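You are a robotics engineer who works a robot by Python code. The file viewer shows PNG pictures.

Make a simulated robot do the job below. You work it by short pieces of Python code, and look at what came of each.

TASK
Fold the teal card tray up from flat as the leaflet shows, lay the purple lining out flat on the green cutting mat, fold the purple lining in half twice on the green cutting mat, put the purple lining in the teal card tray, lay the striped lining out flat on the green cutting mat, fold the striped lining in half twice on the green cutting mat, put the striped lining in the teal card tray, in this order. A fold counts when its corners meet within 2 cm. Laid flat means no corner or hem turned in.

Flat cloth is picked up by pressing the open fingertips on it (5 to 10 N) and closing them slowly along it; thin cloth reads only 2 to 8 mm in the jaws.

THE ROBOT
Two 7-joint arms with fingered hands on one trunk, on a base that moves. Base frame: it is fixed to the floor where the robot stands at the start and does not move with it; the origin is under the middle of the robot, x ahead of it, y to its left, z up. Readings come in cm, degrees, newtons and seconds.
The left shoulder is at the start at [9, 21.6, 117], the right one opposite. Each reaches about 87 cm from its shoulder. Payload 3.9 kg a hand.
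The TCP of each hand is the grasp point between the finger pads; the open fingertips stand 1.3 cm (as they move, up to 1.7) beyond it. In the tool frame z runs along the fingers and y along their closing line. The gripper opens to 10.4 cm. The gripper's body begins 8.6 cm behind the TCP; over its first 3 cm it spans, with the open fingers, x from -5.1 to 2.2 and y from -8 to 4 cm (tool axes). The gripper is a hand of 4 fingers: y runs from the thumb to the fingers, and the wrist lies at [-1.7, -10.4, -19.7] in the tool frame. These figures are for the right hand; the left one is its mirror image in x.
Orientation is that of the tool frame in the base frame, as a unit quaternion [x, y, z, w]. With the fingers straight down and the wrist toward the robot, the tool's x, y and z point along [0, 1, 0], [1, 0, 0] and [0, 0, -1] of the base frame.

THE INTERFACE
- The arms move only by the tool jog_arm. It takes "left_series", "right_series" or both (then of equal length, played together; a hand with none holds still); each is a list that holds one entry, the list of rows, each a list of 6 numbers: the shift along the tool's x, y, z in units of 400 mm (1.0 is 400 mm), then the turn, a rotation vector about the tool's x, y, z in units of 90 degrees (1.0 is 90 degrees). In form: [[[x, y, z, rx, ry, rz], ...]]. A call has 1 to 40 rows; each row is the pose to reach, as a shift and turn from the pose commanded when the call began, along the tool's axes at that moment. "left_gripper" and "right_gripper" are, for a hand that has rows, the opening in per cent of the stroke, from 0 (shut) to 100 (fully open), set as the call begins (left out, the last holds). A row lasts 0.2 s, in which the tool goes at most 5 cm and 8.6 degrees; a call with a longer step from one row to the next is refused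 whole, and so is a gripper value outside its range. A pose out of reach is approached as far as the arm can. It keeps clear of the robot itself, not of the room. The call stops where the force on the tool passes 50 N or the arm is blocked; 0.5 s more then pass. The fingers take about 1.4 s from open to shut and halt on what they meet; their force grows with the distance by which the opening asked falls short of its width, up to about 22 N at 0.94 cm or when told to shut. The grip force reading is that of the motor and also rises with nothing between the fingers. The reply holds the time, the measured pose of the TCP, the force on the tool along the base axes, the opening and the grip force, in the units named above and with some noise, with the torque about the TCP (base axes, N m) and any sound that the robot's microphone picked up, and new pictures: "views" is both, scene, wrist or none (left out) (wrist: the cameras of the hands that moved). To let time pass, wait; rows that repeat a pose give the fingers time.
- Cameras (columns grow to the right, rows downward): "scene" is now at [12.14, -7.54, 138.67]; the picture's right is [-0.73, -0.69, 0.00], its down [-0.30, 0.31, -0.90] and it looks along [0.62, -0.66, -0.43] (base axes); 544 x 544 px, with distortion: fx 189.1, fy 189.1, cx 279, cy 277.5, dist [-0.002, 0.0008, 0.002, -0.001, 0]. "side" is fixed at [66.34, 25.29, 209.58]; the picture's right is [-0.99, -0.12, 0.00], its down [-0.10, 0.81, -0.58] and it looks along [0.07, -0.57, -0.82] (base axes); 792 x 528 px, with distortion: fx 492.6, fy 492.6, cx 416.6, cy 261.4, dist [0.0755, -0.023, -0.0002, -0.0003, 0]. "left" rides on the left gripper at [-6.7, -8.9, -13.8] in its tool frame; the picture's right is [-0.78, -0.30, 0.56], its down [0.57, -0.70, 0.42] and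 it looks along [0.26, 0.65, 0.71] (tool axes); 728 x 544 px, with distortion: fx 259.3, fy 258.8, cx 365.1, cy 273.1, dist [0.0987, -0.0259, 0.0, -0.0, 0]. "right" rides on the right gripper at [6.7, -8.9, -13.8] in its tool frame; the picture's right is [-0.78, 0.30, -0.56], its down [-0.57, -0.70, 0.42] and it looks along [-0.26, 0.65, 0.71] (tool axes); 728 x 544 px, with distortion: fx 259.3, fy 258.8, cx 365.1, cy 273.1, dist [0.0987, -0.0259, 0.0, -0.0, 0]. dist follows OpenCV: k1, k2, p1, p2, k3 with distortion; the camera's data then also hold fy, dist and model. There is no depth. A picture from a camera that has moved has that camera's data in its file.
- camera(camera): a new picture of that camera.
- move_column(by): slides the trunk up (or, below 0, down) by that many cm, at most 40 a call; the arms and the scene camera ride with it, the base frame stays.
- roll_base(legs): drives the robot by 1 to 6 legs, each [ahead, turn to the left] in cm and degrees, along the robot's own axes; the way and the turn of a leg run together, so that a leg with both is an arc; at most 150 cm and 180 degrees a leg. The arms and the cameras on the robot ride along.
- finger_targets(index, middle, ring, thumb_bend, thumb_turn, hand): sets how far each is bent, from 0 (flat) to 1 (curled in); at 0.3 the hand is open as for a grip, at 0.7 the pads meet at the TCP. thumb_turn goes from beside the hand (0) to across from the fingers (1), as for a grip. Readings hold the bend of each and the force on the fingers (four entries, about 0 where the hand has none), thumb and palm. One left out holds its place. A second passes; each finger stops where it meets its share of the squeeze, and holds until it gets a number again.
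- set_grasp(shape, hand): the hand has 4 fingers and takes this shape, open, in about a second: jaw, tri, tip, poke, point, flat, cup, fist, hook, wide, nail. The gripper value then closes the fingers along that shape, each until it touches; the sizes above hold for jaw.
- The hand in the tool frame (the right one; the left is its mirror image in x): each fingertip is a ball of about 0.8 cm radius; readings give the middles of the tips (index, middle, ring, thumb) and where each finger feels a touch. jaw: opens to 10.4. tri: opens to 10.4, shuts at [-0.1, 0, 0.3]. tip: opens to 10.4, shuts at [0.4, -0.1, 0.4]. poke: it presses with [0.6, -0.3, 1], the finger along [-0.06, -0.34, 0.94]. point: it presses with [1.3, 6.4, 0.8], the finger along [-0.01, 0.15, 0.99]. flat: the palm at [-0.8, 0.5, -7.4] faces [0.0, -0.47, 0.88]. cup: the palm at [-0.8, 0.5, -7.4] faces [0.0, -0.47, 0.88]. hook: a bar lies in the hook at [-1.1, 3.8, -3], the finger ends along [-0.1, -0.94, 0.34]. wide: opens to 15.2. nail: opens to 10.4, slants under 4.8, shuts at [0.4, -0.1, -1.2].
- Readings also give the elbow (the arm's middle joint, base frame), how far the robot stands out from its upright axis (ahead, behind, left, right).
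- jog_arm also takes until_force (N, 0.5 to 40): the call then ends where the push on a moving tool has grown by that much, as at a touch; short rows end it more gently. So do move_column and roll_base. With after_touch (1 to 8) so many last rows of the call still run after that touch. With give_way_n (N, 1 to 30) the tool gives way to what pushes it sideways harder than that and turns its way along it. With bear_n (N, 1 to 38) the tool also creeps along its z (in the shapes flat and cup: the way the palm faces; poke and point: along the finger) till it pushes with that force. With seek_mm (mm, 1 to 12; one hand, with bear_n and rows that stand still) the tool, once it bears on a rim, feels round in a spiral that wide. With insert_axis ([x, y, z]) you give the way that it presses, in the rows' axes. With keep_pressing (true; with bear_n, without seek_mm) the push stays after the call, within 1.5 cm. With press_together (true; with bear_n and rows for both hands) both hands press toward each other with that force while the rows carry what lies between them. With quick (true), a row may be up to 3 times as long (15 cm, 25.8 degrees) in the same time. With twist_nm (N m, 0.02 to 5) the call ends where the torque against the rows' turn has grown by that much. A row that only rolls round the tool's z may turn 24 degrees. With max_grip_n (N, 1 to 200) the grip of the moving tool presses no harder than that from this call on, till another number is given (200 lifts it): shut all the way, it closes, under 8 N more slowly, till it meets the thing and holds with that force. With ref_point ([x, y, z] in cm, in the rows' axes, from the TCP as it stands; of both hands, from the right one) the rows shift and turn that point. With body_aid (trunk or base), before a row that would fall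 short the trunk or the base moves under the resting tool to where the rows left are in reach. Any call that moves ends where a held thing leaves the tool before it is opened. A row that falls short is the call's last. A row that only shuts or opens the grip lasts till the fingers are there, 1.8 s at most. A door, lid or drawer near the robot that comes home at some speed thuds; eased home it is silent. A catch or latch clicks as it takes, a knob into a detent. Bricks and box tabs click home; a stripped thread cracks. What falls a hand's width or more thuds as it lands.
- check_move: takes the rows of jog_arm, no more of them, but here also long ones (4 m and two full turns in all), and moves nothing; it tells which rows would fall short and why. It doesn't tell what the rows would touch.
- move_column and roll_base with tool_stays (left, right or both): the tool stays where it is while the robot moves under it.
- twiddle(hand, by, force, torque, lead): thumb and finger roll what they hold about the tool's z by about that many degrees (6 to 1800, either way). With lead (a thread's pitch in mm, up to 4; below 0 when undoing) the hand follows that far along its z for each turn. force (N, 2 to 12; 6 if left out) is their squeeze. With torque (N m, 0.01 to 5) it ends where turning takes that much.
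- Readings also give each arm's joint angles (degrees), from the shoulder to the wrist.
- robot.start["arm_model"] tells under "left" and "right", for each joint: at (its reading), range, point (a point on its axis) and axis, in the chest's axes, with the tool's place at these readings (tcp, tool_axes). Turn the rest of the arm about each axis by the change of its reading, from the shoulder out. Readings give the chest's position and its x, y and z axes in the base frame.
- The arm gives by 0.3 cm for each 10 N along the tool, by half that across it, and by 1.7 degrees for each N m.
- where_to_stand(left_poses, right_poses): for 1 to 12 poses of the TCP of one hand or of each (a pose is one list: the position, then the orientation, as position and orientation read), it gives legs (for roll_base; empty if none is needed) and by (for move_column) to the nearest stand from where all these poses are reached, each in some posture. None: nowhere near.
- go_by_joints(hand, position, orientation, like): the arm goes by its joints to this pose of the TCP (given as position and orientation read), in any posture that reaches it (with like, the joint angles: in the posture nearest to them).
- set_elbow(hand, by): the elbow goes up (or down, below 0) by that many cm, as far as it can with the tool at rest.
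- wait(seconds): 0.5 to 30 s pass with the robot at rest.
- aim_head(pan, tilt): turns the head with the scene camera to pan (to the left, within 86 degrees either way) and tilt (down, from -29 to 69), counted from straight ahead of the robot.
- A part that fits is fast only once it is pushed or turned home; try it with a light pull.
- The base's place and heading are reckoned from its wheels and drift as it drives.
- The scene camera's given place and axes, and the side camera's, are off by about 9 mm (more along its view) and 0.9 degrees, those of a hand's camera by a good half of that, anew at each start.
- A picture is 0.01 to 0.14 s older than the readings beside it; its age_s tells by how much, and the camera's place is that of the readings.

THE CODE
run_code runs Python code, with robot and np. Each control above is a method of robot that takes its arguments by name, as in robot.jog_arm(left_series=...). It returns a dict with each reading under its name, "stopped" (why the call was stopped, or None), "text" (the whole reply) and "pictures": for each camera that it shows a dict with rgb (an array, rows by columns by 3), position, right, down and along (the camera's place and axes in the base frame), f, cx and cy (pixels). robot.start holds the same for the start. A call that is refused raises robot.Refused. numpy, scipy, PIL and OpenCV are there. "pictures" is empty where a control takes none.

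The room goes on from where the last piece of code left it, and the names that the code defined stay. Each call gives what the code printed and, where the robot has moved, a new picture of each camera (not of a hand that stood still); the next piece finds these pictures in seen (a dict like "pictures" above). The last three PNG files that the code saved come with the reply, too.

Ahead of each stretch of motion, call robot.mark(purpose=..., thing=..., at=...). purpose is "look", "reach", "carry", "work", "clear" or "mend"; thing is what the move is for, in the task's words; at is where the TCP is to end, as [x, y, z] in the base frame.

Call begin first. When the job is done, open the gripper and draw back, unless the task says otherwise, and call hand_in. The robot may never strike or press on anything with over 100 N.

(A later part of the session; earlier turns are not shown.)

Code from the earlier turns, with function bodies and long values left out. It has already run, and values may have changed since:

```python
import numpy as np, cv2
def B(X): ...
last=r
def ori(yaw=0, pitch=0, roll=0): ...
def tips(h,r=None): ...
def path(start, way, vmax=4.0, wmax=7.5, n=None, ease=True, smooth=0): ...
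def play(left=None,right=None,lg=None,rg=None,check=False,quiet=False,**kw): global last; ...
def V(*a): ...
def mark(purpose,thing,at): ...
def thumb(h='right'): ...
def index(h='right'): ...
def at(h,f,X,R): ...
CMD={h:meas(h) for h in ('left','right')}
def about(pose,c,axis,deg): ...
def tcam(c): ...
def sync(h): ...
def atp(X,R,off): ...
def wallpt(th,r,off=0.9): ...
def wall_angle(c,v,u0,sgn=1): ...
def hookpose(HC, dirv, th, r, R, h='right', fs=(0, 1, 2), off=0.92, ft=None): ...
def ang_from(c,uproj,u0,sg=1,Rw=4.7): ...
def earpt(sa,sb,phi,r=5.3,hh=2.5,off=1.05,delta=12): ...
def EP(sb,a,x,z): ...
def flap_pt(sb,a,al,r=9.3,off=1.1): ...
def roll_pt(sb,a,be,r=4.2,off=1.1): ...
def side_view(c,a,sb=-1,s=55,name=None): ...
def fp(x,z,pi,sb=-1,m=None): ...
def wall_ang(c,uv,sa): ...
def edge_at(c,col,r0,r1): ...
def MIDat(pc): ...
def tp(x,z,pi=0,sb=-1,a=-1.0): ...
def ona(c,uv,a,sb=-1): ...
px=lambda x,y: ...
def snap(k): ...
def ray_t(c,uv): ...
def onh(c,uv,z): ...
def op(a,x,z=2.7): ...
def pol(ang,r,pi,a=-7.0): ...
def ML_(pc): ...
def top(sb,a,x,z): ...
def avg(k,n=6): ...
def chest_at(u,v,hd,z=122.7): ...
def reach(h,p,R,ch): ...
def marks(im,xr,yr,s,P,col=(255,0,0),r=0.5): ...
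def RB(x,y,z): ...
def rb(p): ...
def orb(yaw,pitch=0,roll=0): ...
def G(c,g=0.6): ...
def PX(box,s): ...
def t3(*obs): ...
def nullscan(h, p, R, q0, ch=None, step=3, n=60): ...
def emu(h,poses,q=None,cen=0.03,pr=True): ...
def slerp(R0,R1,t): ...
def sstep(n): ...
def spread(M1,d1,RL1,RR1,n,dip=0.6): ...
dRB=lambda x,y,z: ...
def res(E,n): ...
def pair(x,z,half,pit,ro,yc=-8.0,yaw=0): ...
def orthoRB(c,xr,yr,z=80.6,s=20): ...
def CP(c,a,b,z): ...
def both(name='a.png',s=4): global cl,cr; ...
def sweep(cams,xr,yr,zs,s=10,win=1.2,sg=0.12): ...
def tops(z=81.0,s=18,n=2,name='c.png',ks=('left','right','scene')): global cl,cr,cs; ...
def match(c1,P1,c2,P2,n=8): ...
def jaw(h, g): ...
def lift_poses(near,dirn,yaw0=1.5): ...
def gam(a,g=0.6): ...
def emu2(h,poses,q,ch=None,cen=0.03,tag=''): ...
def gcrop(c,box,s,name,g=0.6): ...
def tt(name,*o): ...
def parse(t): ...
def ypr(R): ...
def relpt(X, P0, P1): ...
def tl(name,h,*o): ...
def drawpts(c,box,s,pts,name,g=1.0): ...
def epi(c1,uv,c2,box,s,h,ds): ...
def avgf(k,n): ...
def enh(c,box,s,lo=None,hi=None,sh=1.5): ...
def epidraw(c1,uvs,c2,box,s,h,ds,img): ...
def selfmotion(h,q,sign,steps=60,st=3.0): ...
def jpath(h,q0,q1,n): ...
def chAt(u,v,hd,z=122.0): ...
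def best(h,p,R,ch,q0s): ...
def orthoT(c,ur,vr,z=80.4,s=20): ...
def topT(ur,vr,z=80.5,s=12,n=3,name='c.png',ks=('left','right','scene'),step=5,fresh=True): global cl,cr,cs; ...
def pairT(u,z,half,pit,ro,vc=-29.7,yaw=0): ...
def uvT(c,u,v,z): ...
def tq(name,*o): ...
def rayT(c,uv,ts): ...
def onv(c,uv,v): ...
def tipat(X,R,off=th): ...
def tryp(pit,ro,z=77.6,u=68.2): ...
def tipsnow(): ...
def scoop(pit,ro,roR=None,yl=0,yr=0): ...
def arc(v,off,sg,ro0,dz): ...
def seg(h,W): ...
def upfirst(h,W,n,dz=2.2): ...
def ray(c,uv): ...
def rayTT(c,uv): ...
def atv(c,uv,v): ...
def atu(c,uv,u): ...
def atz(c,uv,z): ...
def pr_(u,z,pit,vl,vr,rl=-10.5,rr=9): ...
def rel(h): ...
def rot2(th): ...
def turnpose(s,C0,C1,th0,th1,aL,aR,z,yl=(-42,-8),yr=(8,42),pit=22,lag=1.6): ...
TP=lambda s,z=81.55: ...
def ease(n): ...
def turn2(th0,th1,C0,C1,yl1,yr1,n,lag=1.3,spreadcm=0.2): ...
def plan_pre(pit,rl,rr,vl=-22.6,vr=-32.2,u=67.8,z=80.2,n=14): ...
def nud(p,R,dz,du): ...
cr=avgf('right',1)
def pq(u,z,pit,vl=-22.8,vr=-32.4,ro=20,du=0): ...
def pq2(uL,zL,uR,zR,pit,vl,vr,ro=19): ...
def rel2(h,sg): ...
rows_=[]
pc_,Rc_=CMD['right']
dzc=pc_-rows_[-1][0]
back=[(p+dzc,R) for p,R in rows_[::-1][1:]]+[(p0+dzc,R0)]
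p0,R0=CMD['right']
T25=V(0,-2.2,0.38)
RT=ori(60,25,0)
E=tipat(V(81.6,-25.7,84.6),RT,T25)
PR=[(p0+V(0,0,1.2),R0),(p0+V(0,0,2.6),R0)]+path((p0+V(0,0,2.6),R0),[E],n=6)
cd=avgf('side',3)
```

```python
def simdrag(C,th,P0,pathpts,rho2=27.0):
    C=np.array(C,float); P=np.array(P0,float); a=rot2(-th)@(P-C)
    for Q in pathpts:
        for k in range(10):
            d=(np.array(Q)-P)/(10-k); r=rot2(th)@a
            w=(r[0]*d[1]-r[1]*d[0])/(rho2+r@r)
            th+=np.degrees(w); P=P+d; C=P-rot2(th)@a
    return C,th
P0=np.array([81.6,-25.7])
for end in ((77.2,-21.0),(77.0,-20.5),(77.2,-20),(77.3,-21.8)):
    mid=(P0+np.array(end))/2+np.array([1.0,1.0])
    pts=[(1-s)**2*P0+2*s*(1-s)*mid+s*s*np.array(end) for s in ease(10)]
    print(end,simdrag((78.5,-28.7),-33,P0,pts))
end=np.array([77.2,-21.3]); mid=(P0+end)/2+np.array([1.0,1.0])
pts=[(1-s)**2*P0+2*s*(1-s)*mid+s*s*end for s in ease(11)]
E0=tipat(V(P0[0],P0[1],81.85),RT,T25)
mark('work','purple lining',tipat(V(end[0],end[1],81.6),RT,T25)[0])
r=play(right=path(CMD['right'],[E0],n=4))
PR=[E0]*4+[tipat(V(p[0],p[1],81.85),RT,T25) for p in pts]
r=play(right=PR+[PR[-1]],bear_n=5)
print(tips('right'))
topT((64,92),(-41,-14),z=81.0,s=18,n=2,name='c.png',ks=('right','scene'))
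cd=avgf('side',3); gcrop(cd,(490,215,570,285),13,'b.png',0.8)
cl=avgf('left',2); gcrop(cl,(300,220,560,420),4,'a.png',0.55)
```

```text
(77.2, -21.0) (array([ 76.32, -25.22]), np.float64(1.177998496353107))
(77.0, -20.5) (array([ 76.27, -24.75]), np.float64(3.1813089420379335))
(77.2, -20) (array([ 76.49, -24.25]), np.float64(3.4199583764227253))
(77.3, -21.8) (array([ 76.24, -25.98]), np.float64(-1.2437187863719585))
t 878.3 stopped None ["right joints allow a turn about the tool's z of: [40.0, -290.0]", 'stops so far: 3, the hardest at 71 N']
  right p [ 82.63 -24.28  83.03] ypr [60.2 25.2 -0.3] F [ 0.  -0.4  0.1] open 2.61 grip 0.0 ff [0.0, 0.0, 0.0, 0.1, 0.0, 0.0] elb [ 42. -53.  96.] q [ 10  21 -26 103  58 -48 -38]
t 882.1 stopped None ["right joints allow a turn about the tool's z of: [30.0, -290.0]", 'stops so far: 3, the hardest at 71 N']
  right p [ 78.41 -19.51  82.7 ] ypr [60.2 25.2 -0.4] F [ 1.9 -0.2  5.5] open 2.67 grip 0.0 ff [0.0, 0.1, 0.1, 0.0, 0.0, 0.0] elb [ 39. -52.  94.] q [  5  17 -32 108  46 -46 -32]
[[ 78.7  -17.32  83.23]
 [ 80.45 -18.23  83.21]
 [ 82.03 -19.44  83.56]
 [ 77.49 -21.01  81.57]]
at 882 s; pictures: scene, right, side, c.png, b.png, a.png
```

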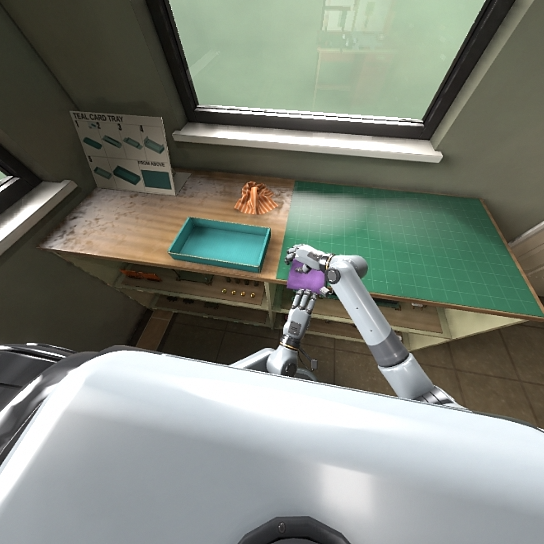

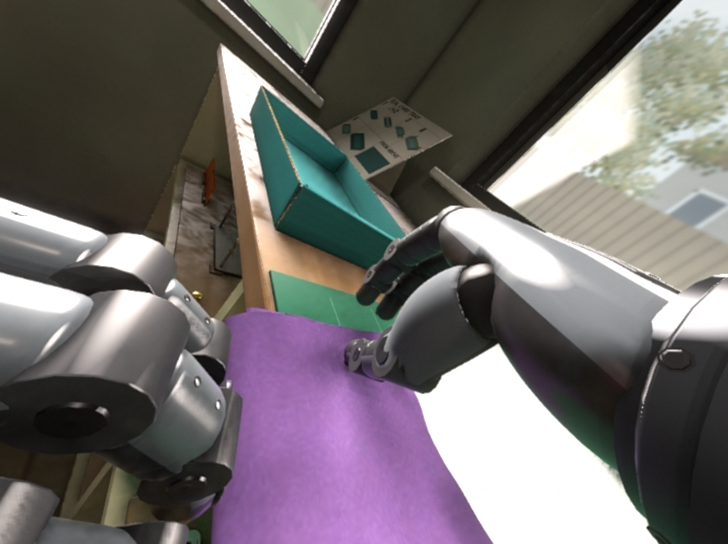

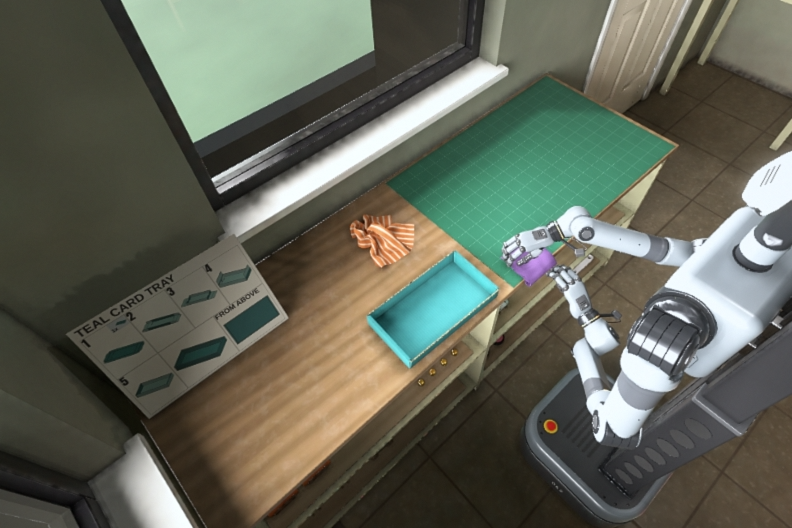

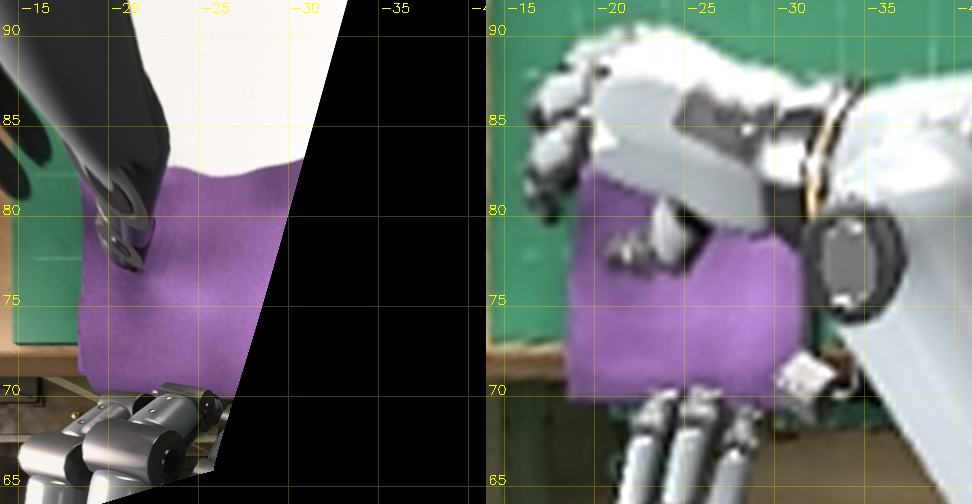

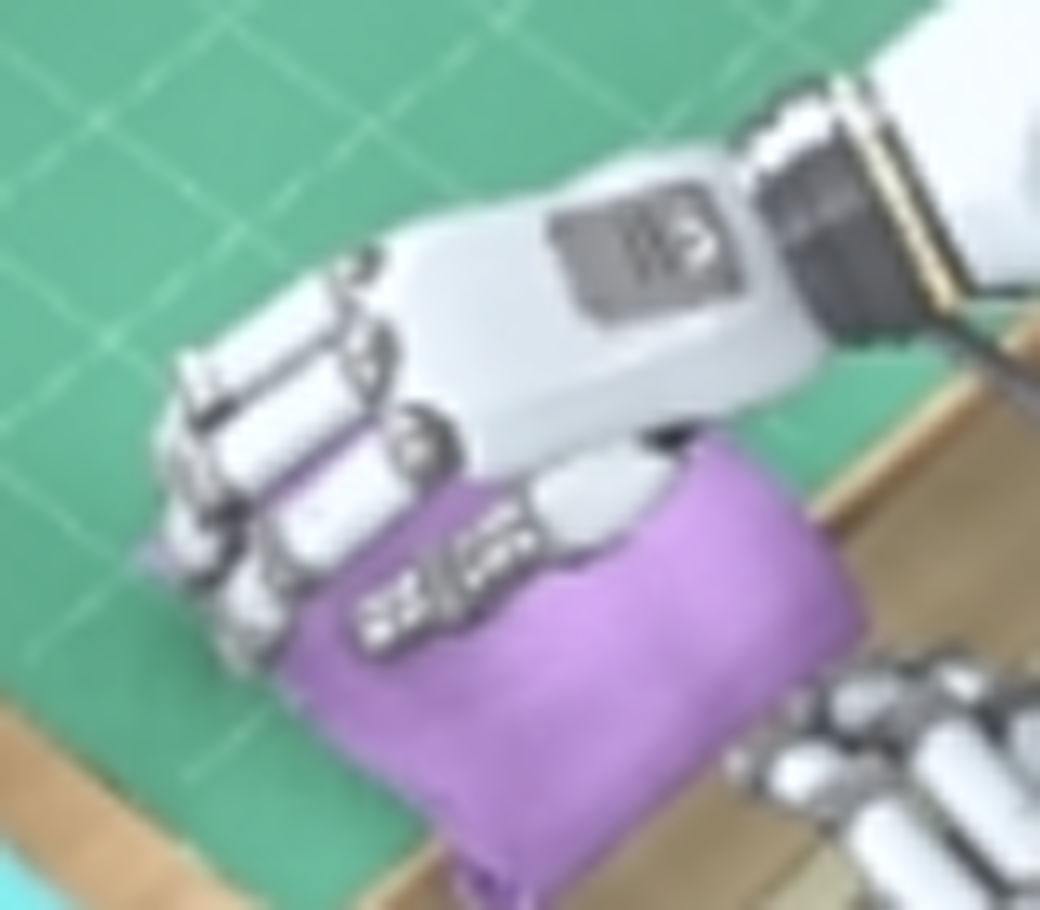

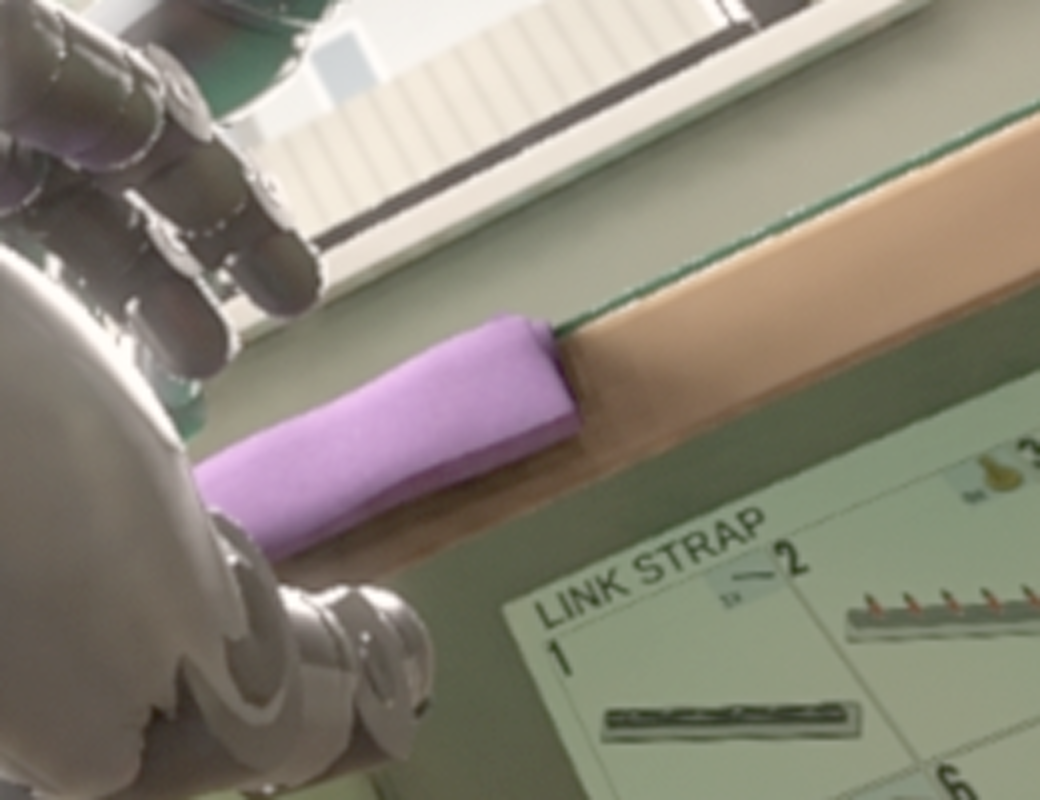

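```python
Pa=PX((300,220,560,420),4)
for uv in (Pa(580,428),Pa(400,495),Pa(290,555)):
    print([np.round(atu(cl,uv,u),2).tolist() for u in (70.5,71.5)])
p0,R0=CMD['right']
PR=[(p0+V(0,0,1.3),R0),(p0+V(0,0,2.8),R0)]+path((p0+V(0,0,2.8),R0),[(V(78,-34,92),ori(40,30,5)),(V(72,-50,96),ori(15,38,10))],n=11,smooth=1)
T45=V(0,-3.25,0.4)
RLp=ori(0,67,-12)
EL=tipat(V(71.4,-25.2,76.9),RLp,T45); EL=(EL[0]+V(0,0,0.3),RLp)
PL=[CMD['left']]*5+path(CMD['left'],[(V(69,-25.4,80.4),RLp),EL],n=8,smooth=1)
mark('reach','purple lining',V(72.2,-25.2,82))
r=play(left=PL,right=PR,check=True,quiet=True)
if 'every row' in r['text']:
    r=play(left=PL,right=PR)
    print(tips('left'))
    topT((64,92),(-41,-14),z=81.0,s=18,n=2,name='c.png',ks=('scene',))
    cl=avgf('left',2); gcrop(cl,(300,220,560,420),4,'a.png',0.55)
    cd=avgf('side',3); gcrop(cd,(490,225,570,295),13,'b.png',0.8)
```

```text
[[70.5, -31.39, 78.35], [71.5, -31.47, 78.34]]
[[70.5, -27.91, 78.63], [71.5, -27.82, 78.63]]
[[70.5, -25.56, 78.52], [71.5, -25.35, 78.52]]
every row is in reach
left fingertips at the last pose, as now bent (base frame): [[39.6, -67.5, 82.8], [41.2, -66.1, 82.6], [42.7, -64.6, 82.6], [38.4, -65.1, 76.9]]
right fingertips at the last pose, as now bent (base frame): [[25.0, -84.6, 97.0], [24.4, -86.5, 96.7], [23.5, -88.3, 96.7], [21.7, -84.0, 94.4]]
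t 885.7 stopped None ["left joints allow a turn about the tool's z of: [300.0, -60.0]", "right joints allow a turn about the tool's z of: [70.0, -210.0]", 'stops so far: 3, the hardest at 71 N']
  left p [ 72.21 -25.01  79.96] ypr [  0.9  67.2 -12.2] F [ 0.5  0.5 -0.6] open 4.62 grip 0.1 ff [0.0, 0.1, 0.0, 0.1, 0.0, 0.0] elb [33.  6. 94.] q [  -6   15  -50   75 -130  -57  146]
  right p [ 72.15 -49.93  95.85] ypr [15.6 37.8  9.8] F [ 0.8 -0.1 -0.2] open 2.76 grip 0.1 ff [0.0, 0.1, 0.0, 0.0, 0.0, 0.0] elb [ 19. -55.  99.] q [-33  23  11 142  62 -39 -23]
[[ 73.62 -26.08  82.82]
 [ 73.95 -23.96  82.6 ]
 [ 74.09 -21.91  82.5 ]
 [ 71.24 -25.04  76.81]]
at 886 s; pictures: scene, right, left, side, c.png, a.png, b.png
```

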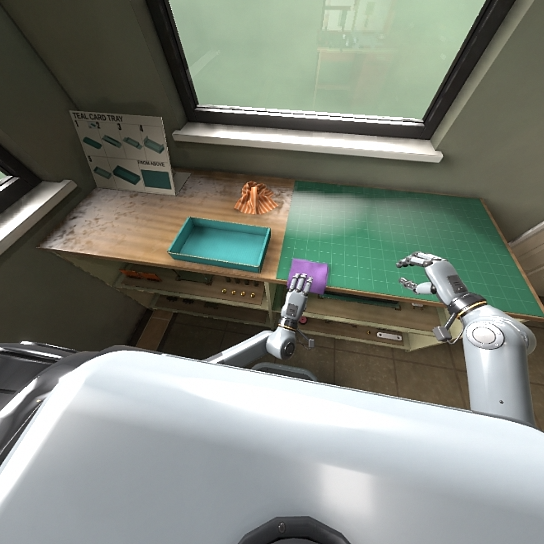

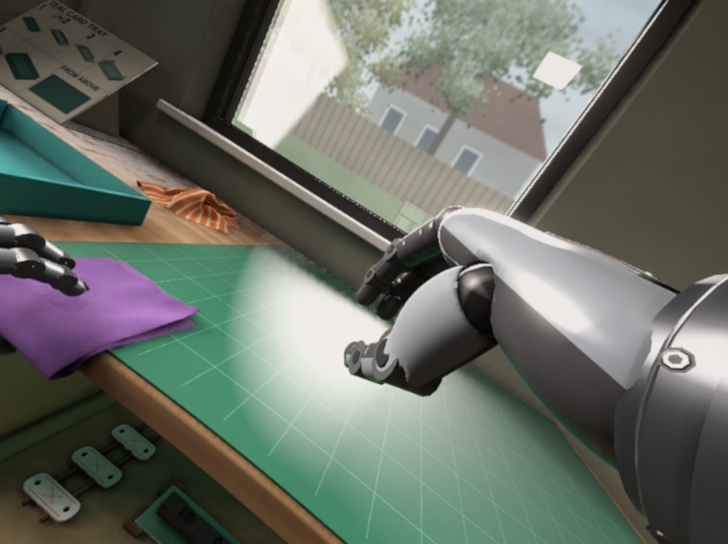

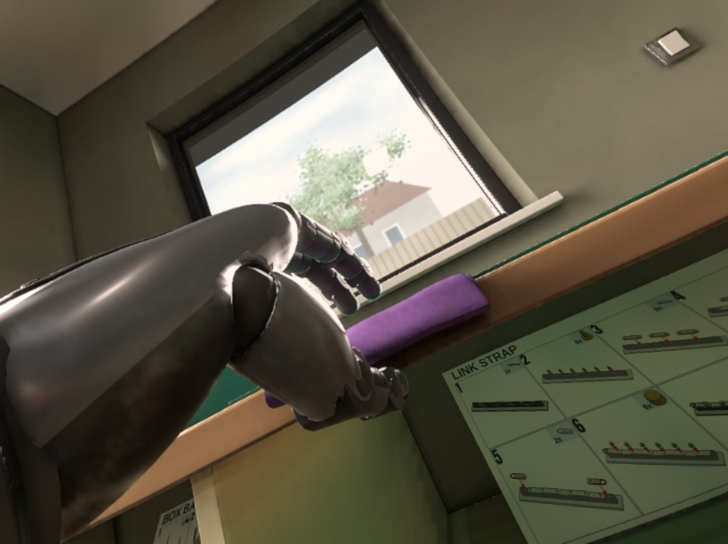

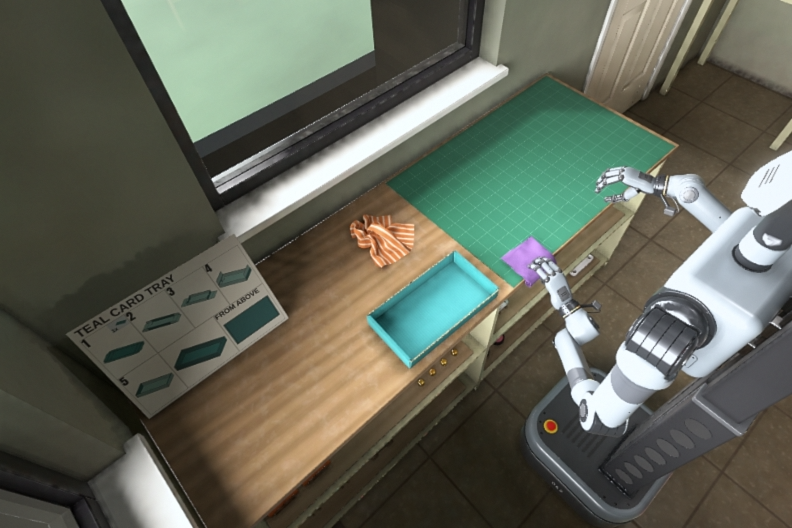

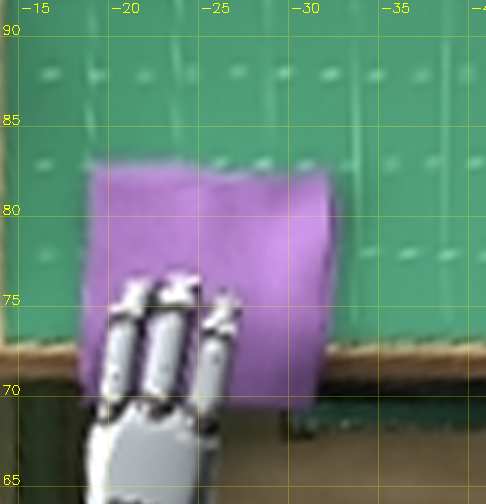

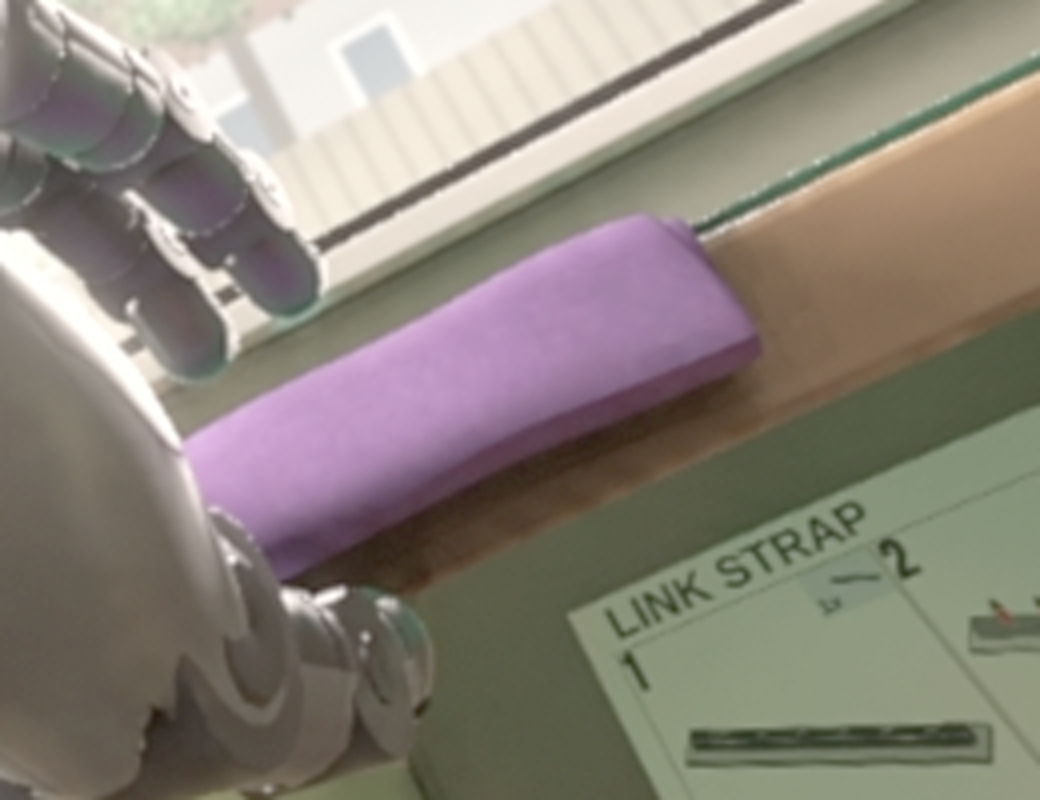

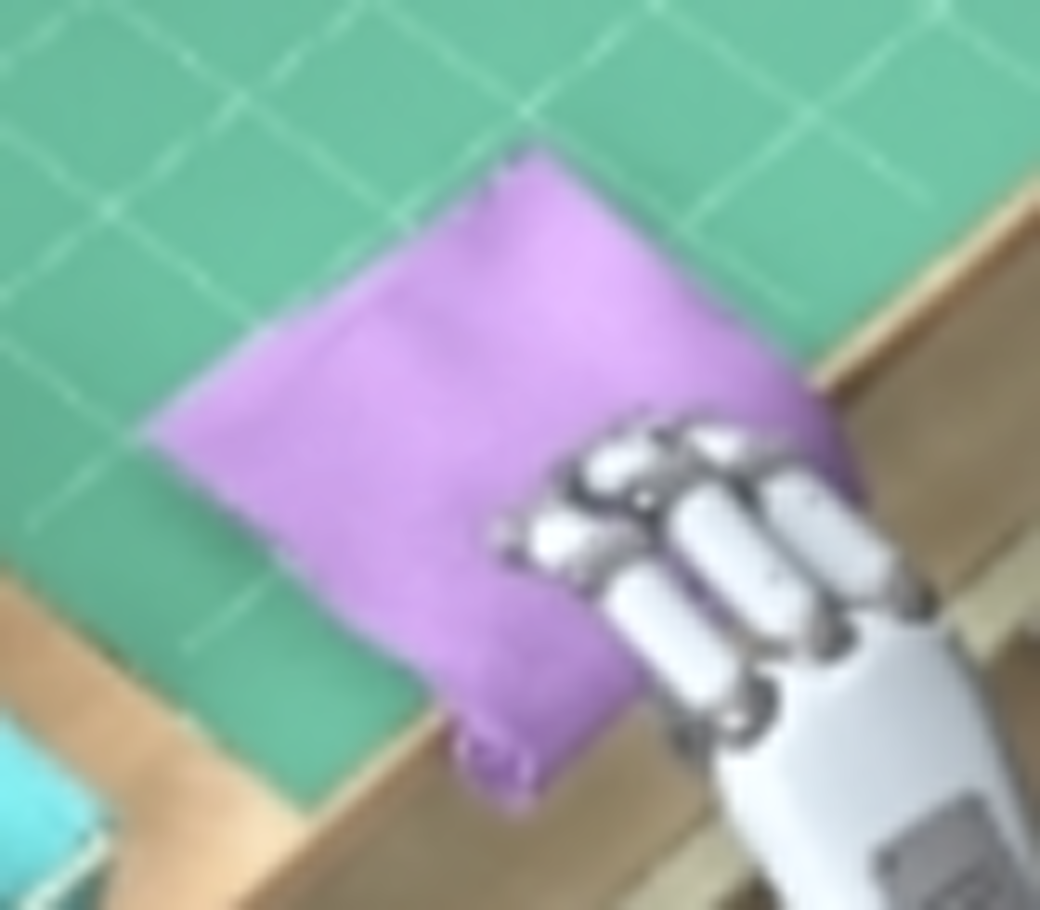

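```python
pl0,Rl0=CMD['left']
D=[(0.3,0.3),(0.35,0.7),(0.25,1.3),(0.05,1.9),(-0.05,2.5),(0.05,3.0),(0.4,3.25)]
r=play(left=[(pl0+V(a,0,b),Rl0) for a,b in D])
print(tips('left'))
cl=avgf('left',1); cr=avgf('right',2)
gcrop(cl,(300,220,560,420),4,'a.png',0.55)
gcrop(cr,(0,200,220,400),5,'b.png',0.6)
```

```text
t 887.4 stopped None ["left joints allow a turn about the tool's z of: [300.0, -60.0]", 'stops so far: 3, the hardest at 71 N']
  left p [ 72.65 -25.04  83.18] ypr [  0.6  67.1 -12. ] F [-0.2  0.2 -0.2] open 4.62 grip 0.1 ff [0.0, 0.1, 0.1, 0.0, 0.1, 0.1] elb [32.  6. 94.] q [  -8   16  -48   83 -129  -53  142]
[[ 74.05 -26.11  86.04]
 [ 74.39 -24.    85.82]
 [ 74.53 -21.94  85.72]
 [ 71.68 -25.05  80.03]]
at 887 s; pictures: scene, left, side, a.png, b.png
```

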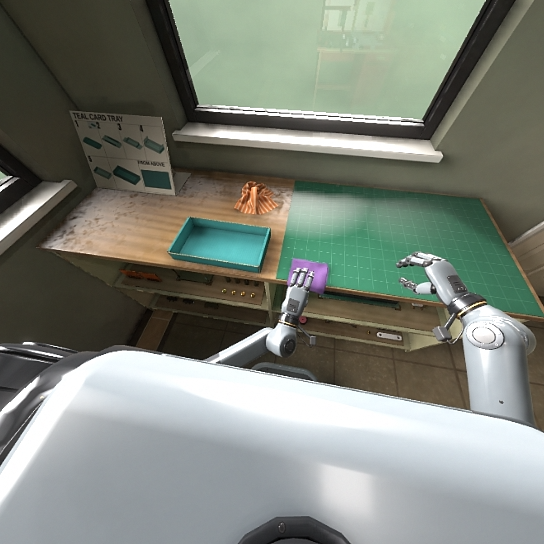

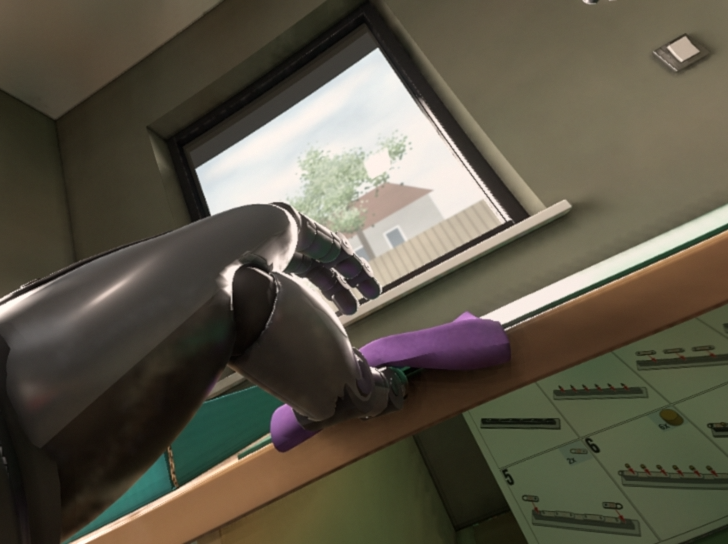

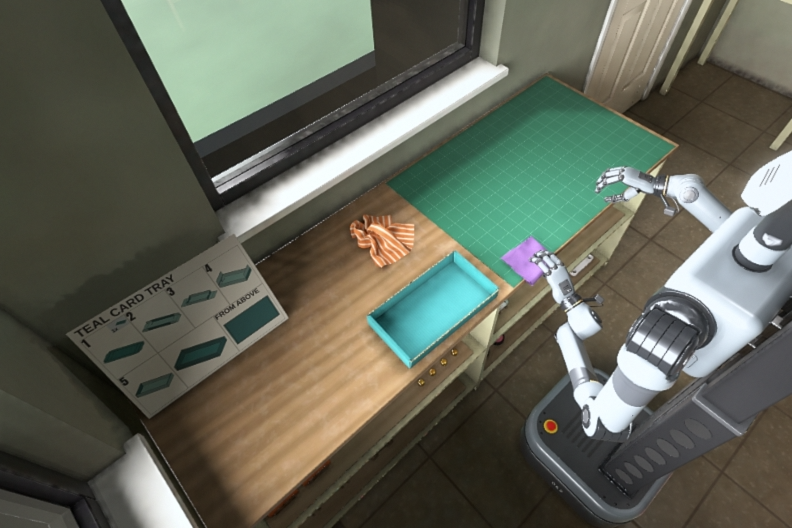

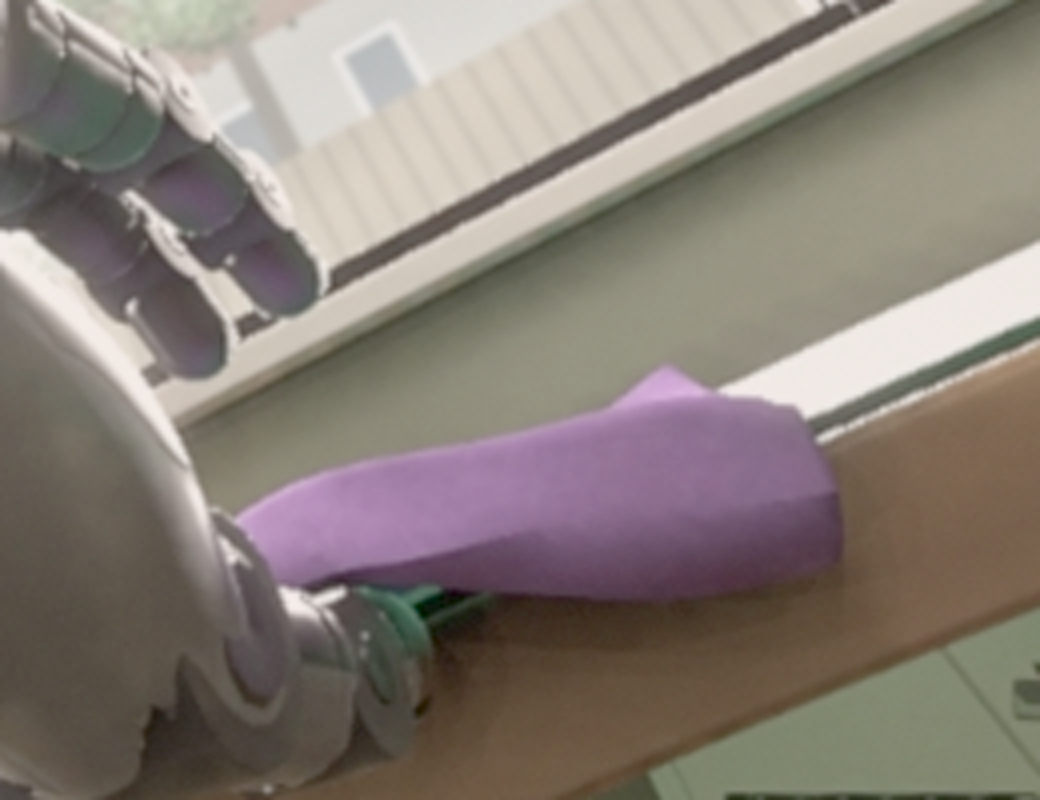

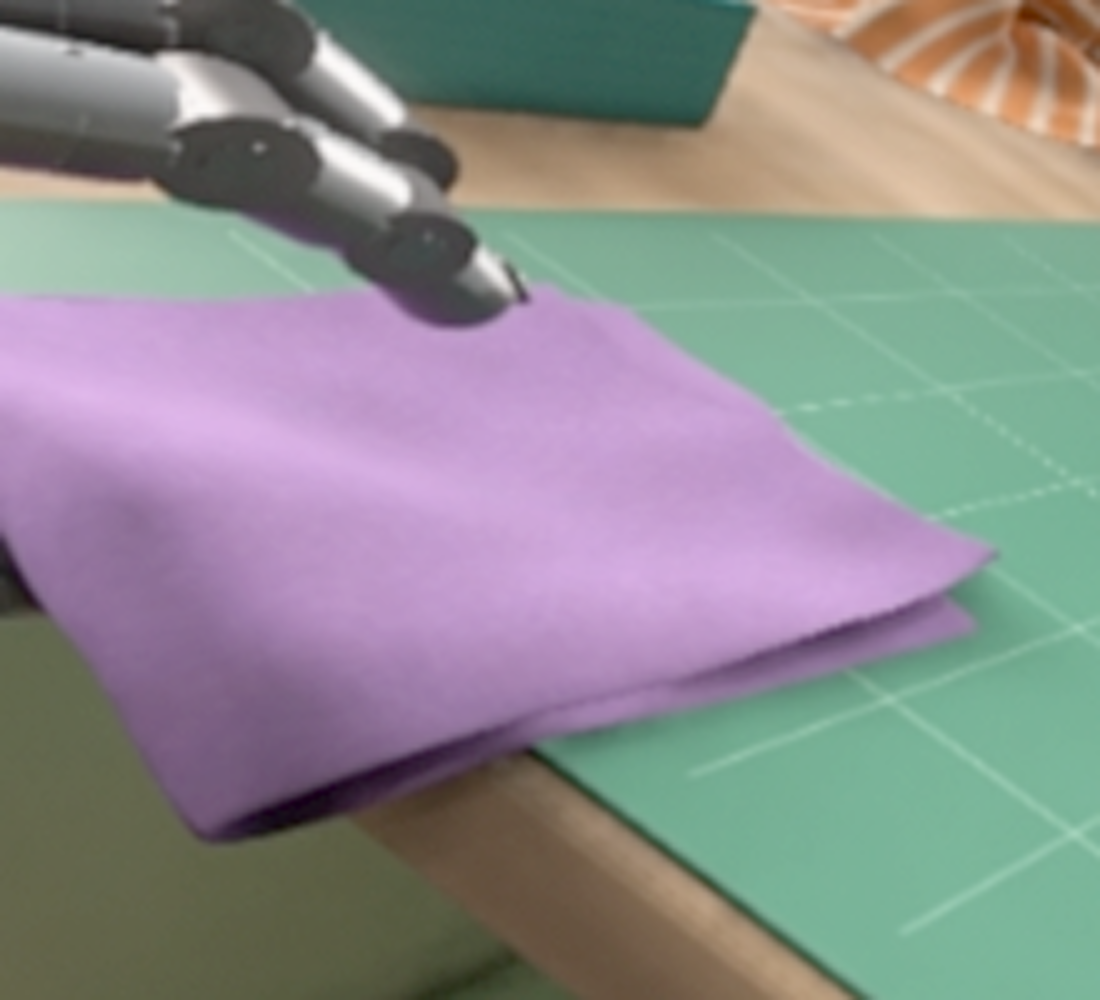

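```python
pl0,Rl0=CMD['left']
D=[(-0.1,0.0),(-0.2,0.0)]+[(-0.2,0.0)]*6
r=play(left=[(pl0+V(a,0,b),Rl0) for a,b in D],lg=0,max_grip_n=10)
print(tips('left'))
cl=avgf('left',1); cr=avgf('right',1)
gcrop(cl,(260,220,560,460),4,'a.png',0.55)
gcrop(cr,(0,200,220,400),5,'b.png',0.6)
```

```text
t 889.5 stopped None ["left joints allow a turn about the tool's z of: [300.0, -60.0]", 'stops so far: 3, the hardest at 71 N']
  left p [ 72.47 -25.11  83.25] ypr [  0.6  67.1 -12. ] F [-0.4 -0.   0.7] open 0.02 grip 9.6 ff [0.0, 0.0, 0.0, 0.0, 0.0, 0.0] elb [32.  6. 94.] q [  -8   16  -48   83 -129  -53  142]
[[ 72.81 -25.89  83.38]
 [ 73.22 -24.19  83.41]
 [ 73.04 -22.28  83.12]
 [ 72.31 -25.18  81.78]]
at 890 s; pictures: scene, left, side, a.png, b.png
```

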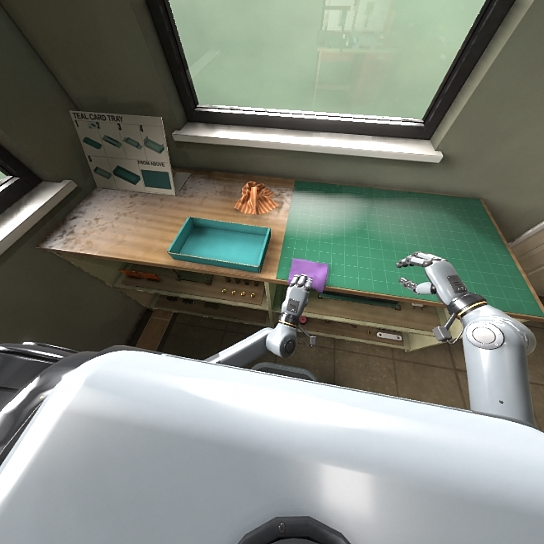

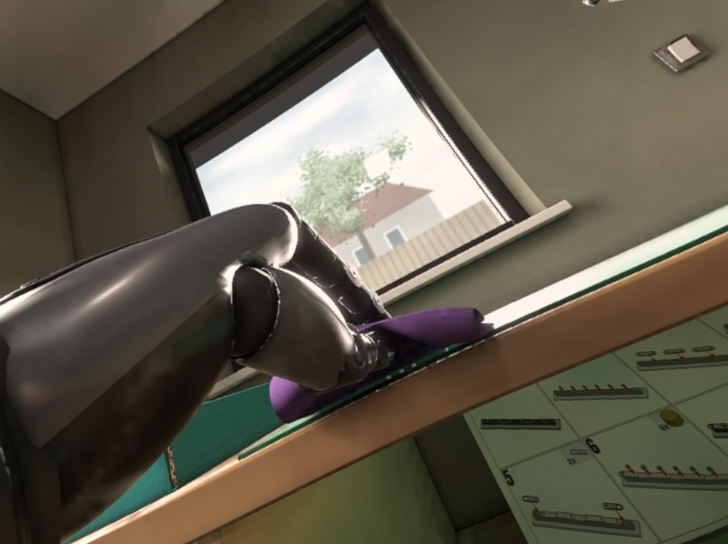

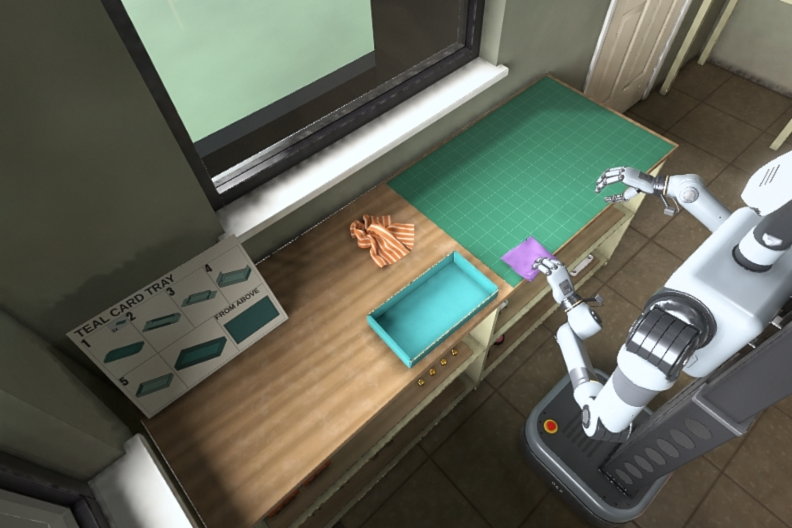

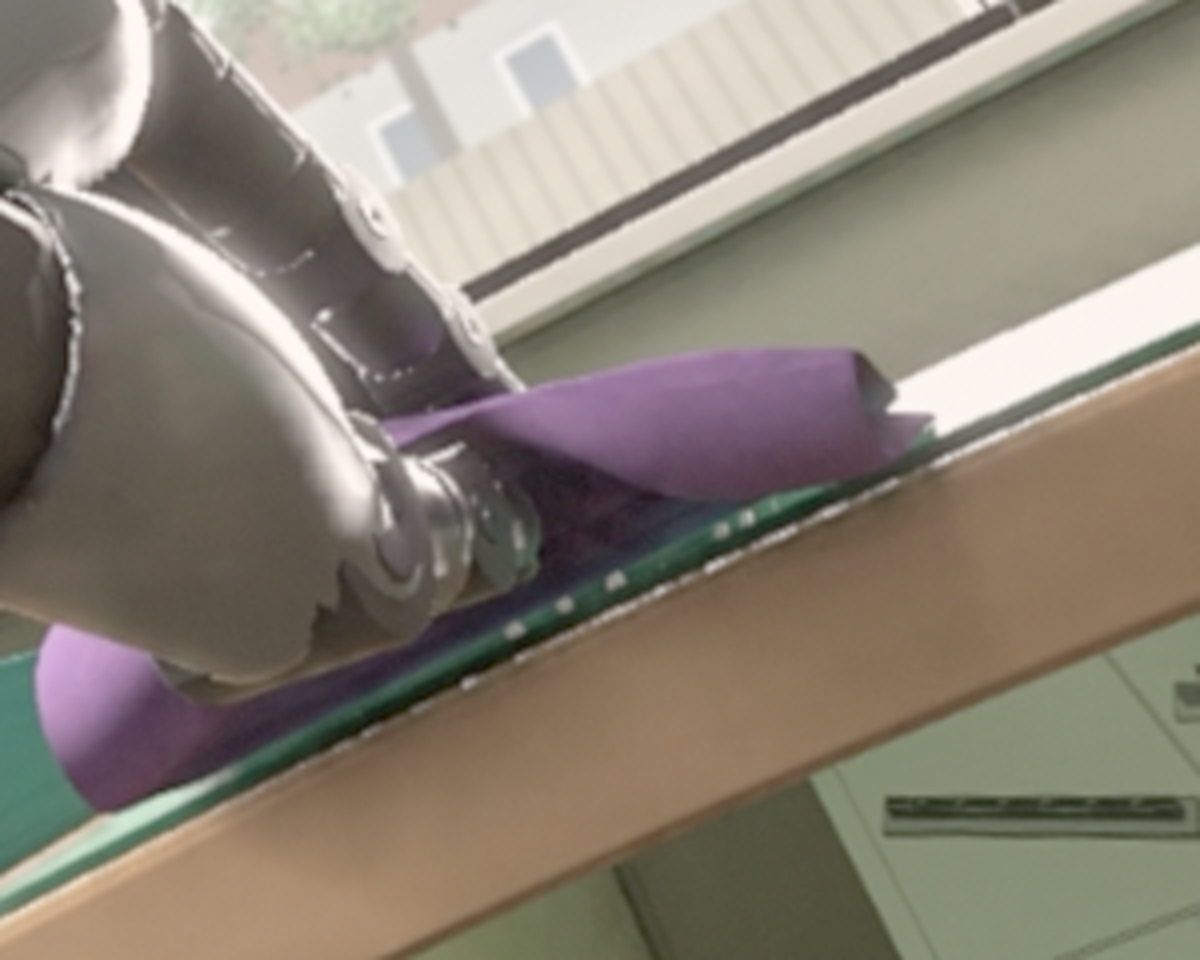

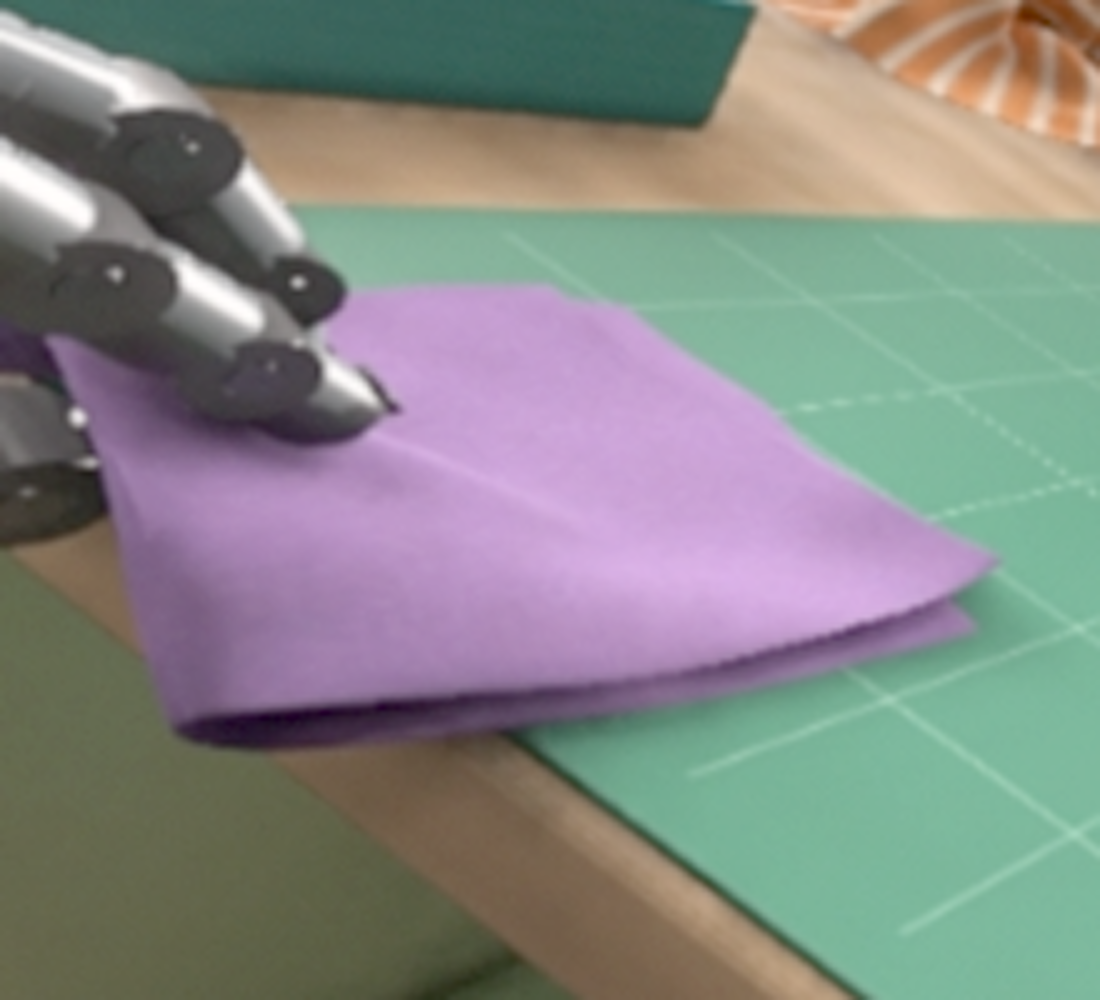

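```python
def cq(u,v,z,yaw,pit,ro=-12): return (V(u,v,z),ori(yaw,pit,ro))
W1=[cq(73.3,-25.1,87,0,52),cq(76.5,-24.5,92.5,5,28),cq(80,-19,98,35,10),cq(84,-9,99,72,3),cq(85.3,0.5,95.5,90,0)]
W2=[cq(85.3,6.5,91,90,-4),cq(85.3,13,86.3,90,-9),cq(85.3,18,83.8,90,-13),cq(85.3,20.6,83.0,90,-15)]
P1=path(CMD['left'],W1,vmax=3.0,wmax=6.5,smooth=2); P2=path(W1[-1],W2,n=14,smooth=1)
print(len(P1),len(P2))
r=play(left=P1+P2,check=True,quiet=True)
q=np.array(last['left_joint angles'],float)
try:
    out=emu2('left',P1+P2,q); print(np.round(out[-1] if isinstance(out,(list,np.ndarray)) else out))
except Exception as e: print('emu',e)
```

```text
23 14
every row is in reach
left fingertips at the last pose, as now bent (base frame): [[79.3, -39.2, 82.2], [77.8, -38.2, 82.0], [76.2, -37.3, 82.1], [77.7, -40.0, 82.6]]
 left end [ 22.   5.  19.  83. -21. -89.  80.] maxstep 21 err 0.0 margin 5 elb [48.  2. 97.]
80.0
at 890 s; pictures: scene, side
```

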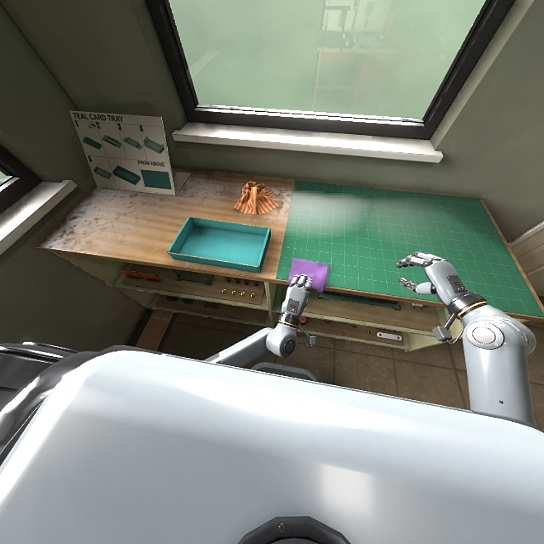

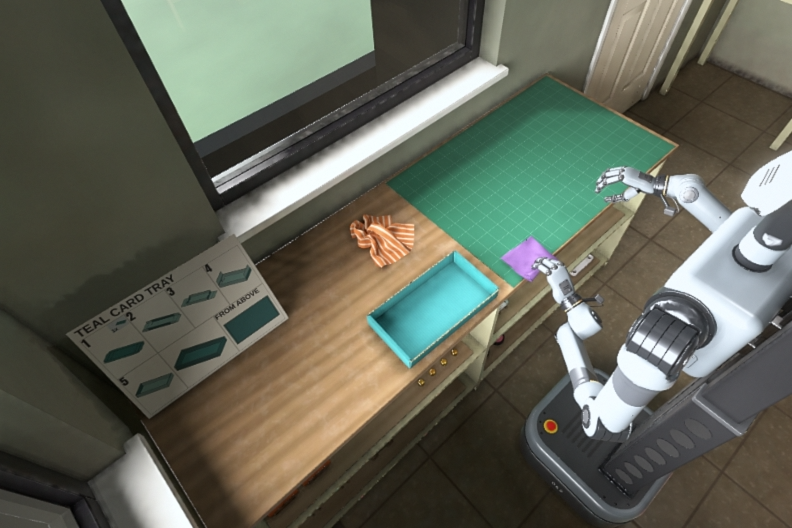

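```python
mark('carry','purple lining',W2[-1][0])
r=play(left=P1)
cl=snap('left'); cr=snap('right'); cs=avgf('scene',2); cd=avgf('side',2)
gcrop(cd,(360,190,530,380),6,'a.png',0.8)
gcrop(cs,(160,160,310,290),7,'b.png',0.8)
```

```text
t 896.3 stopped None ["left joints allow a turn about the tool's z of: [130.0, -10.0]", 'stops so far: 3, the hardest at 71 N']
  left p [85.12  0.76 95.07] ypr [ 90.7   0.  -12.2] F [ 0.4 -0.3 -0.3] open 0.02 grip 10.6 ff [0.0, 0.0, 0.0, 0.1, 0.0, 0.0] elb [ 58.  18. 117.] q [  60   55  -70  110   50 -112  157]
at 898 s; pictures: scene, left, side, a.png, b.png
```

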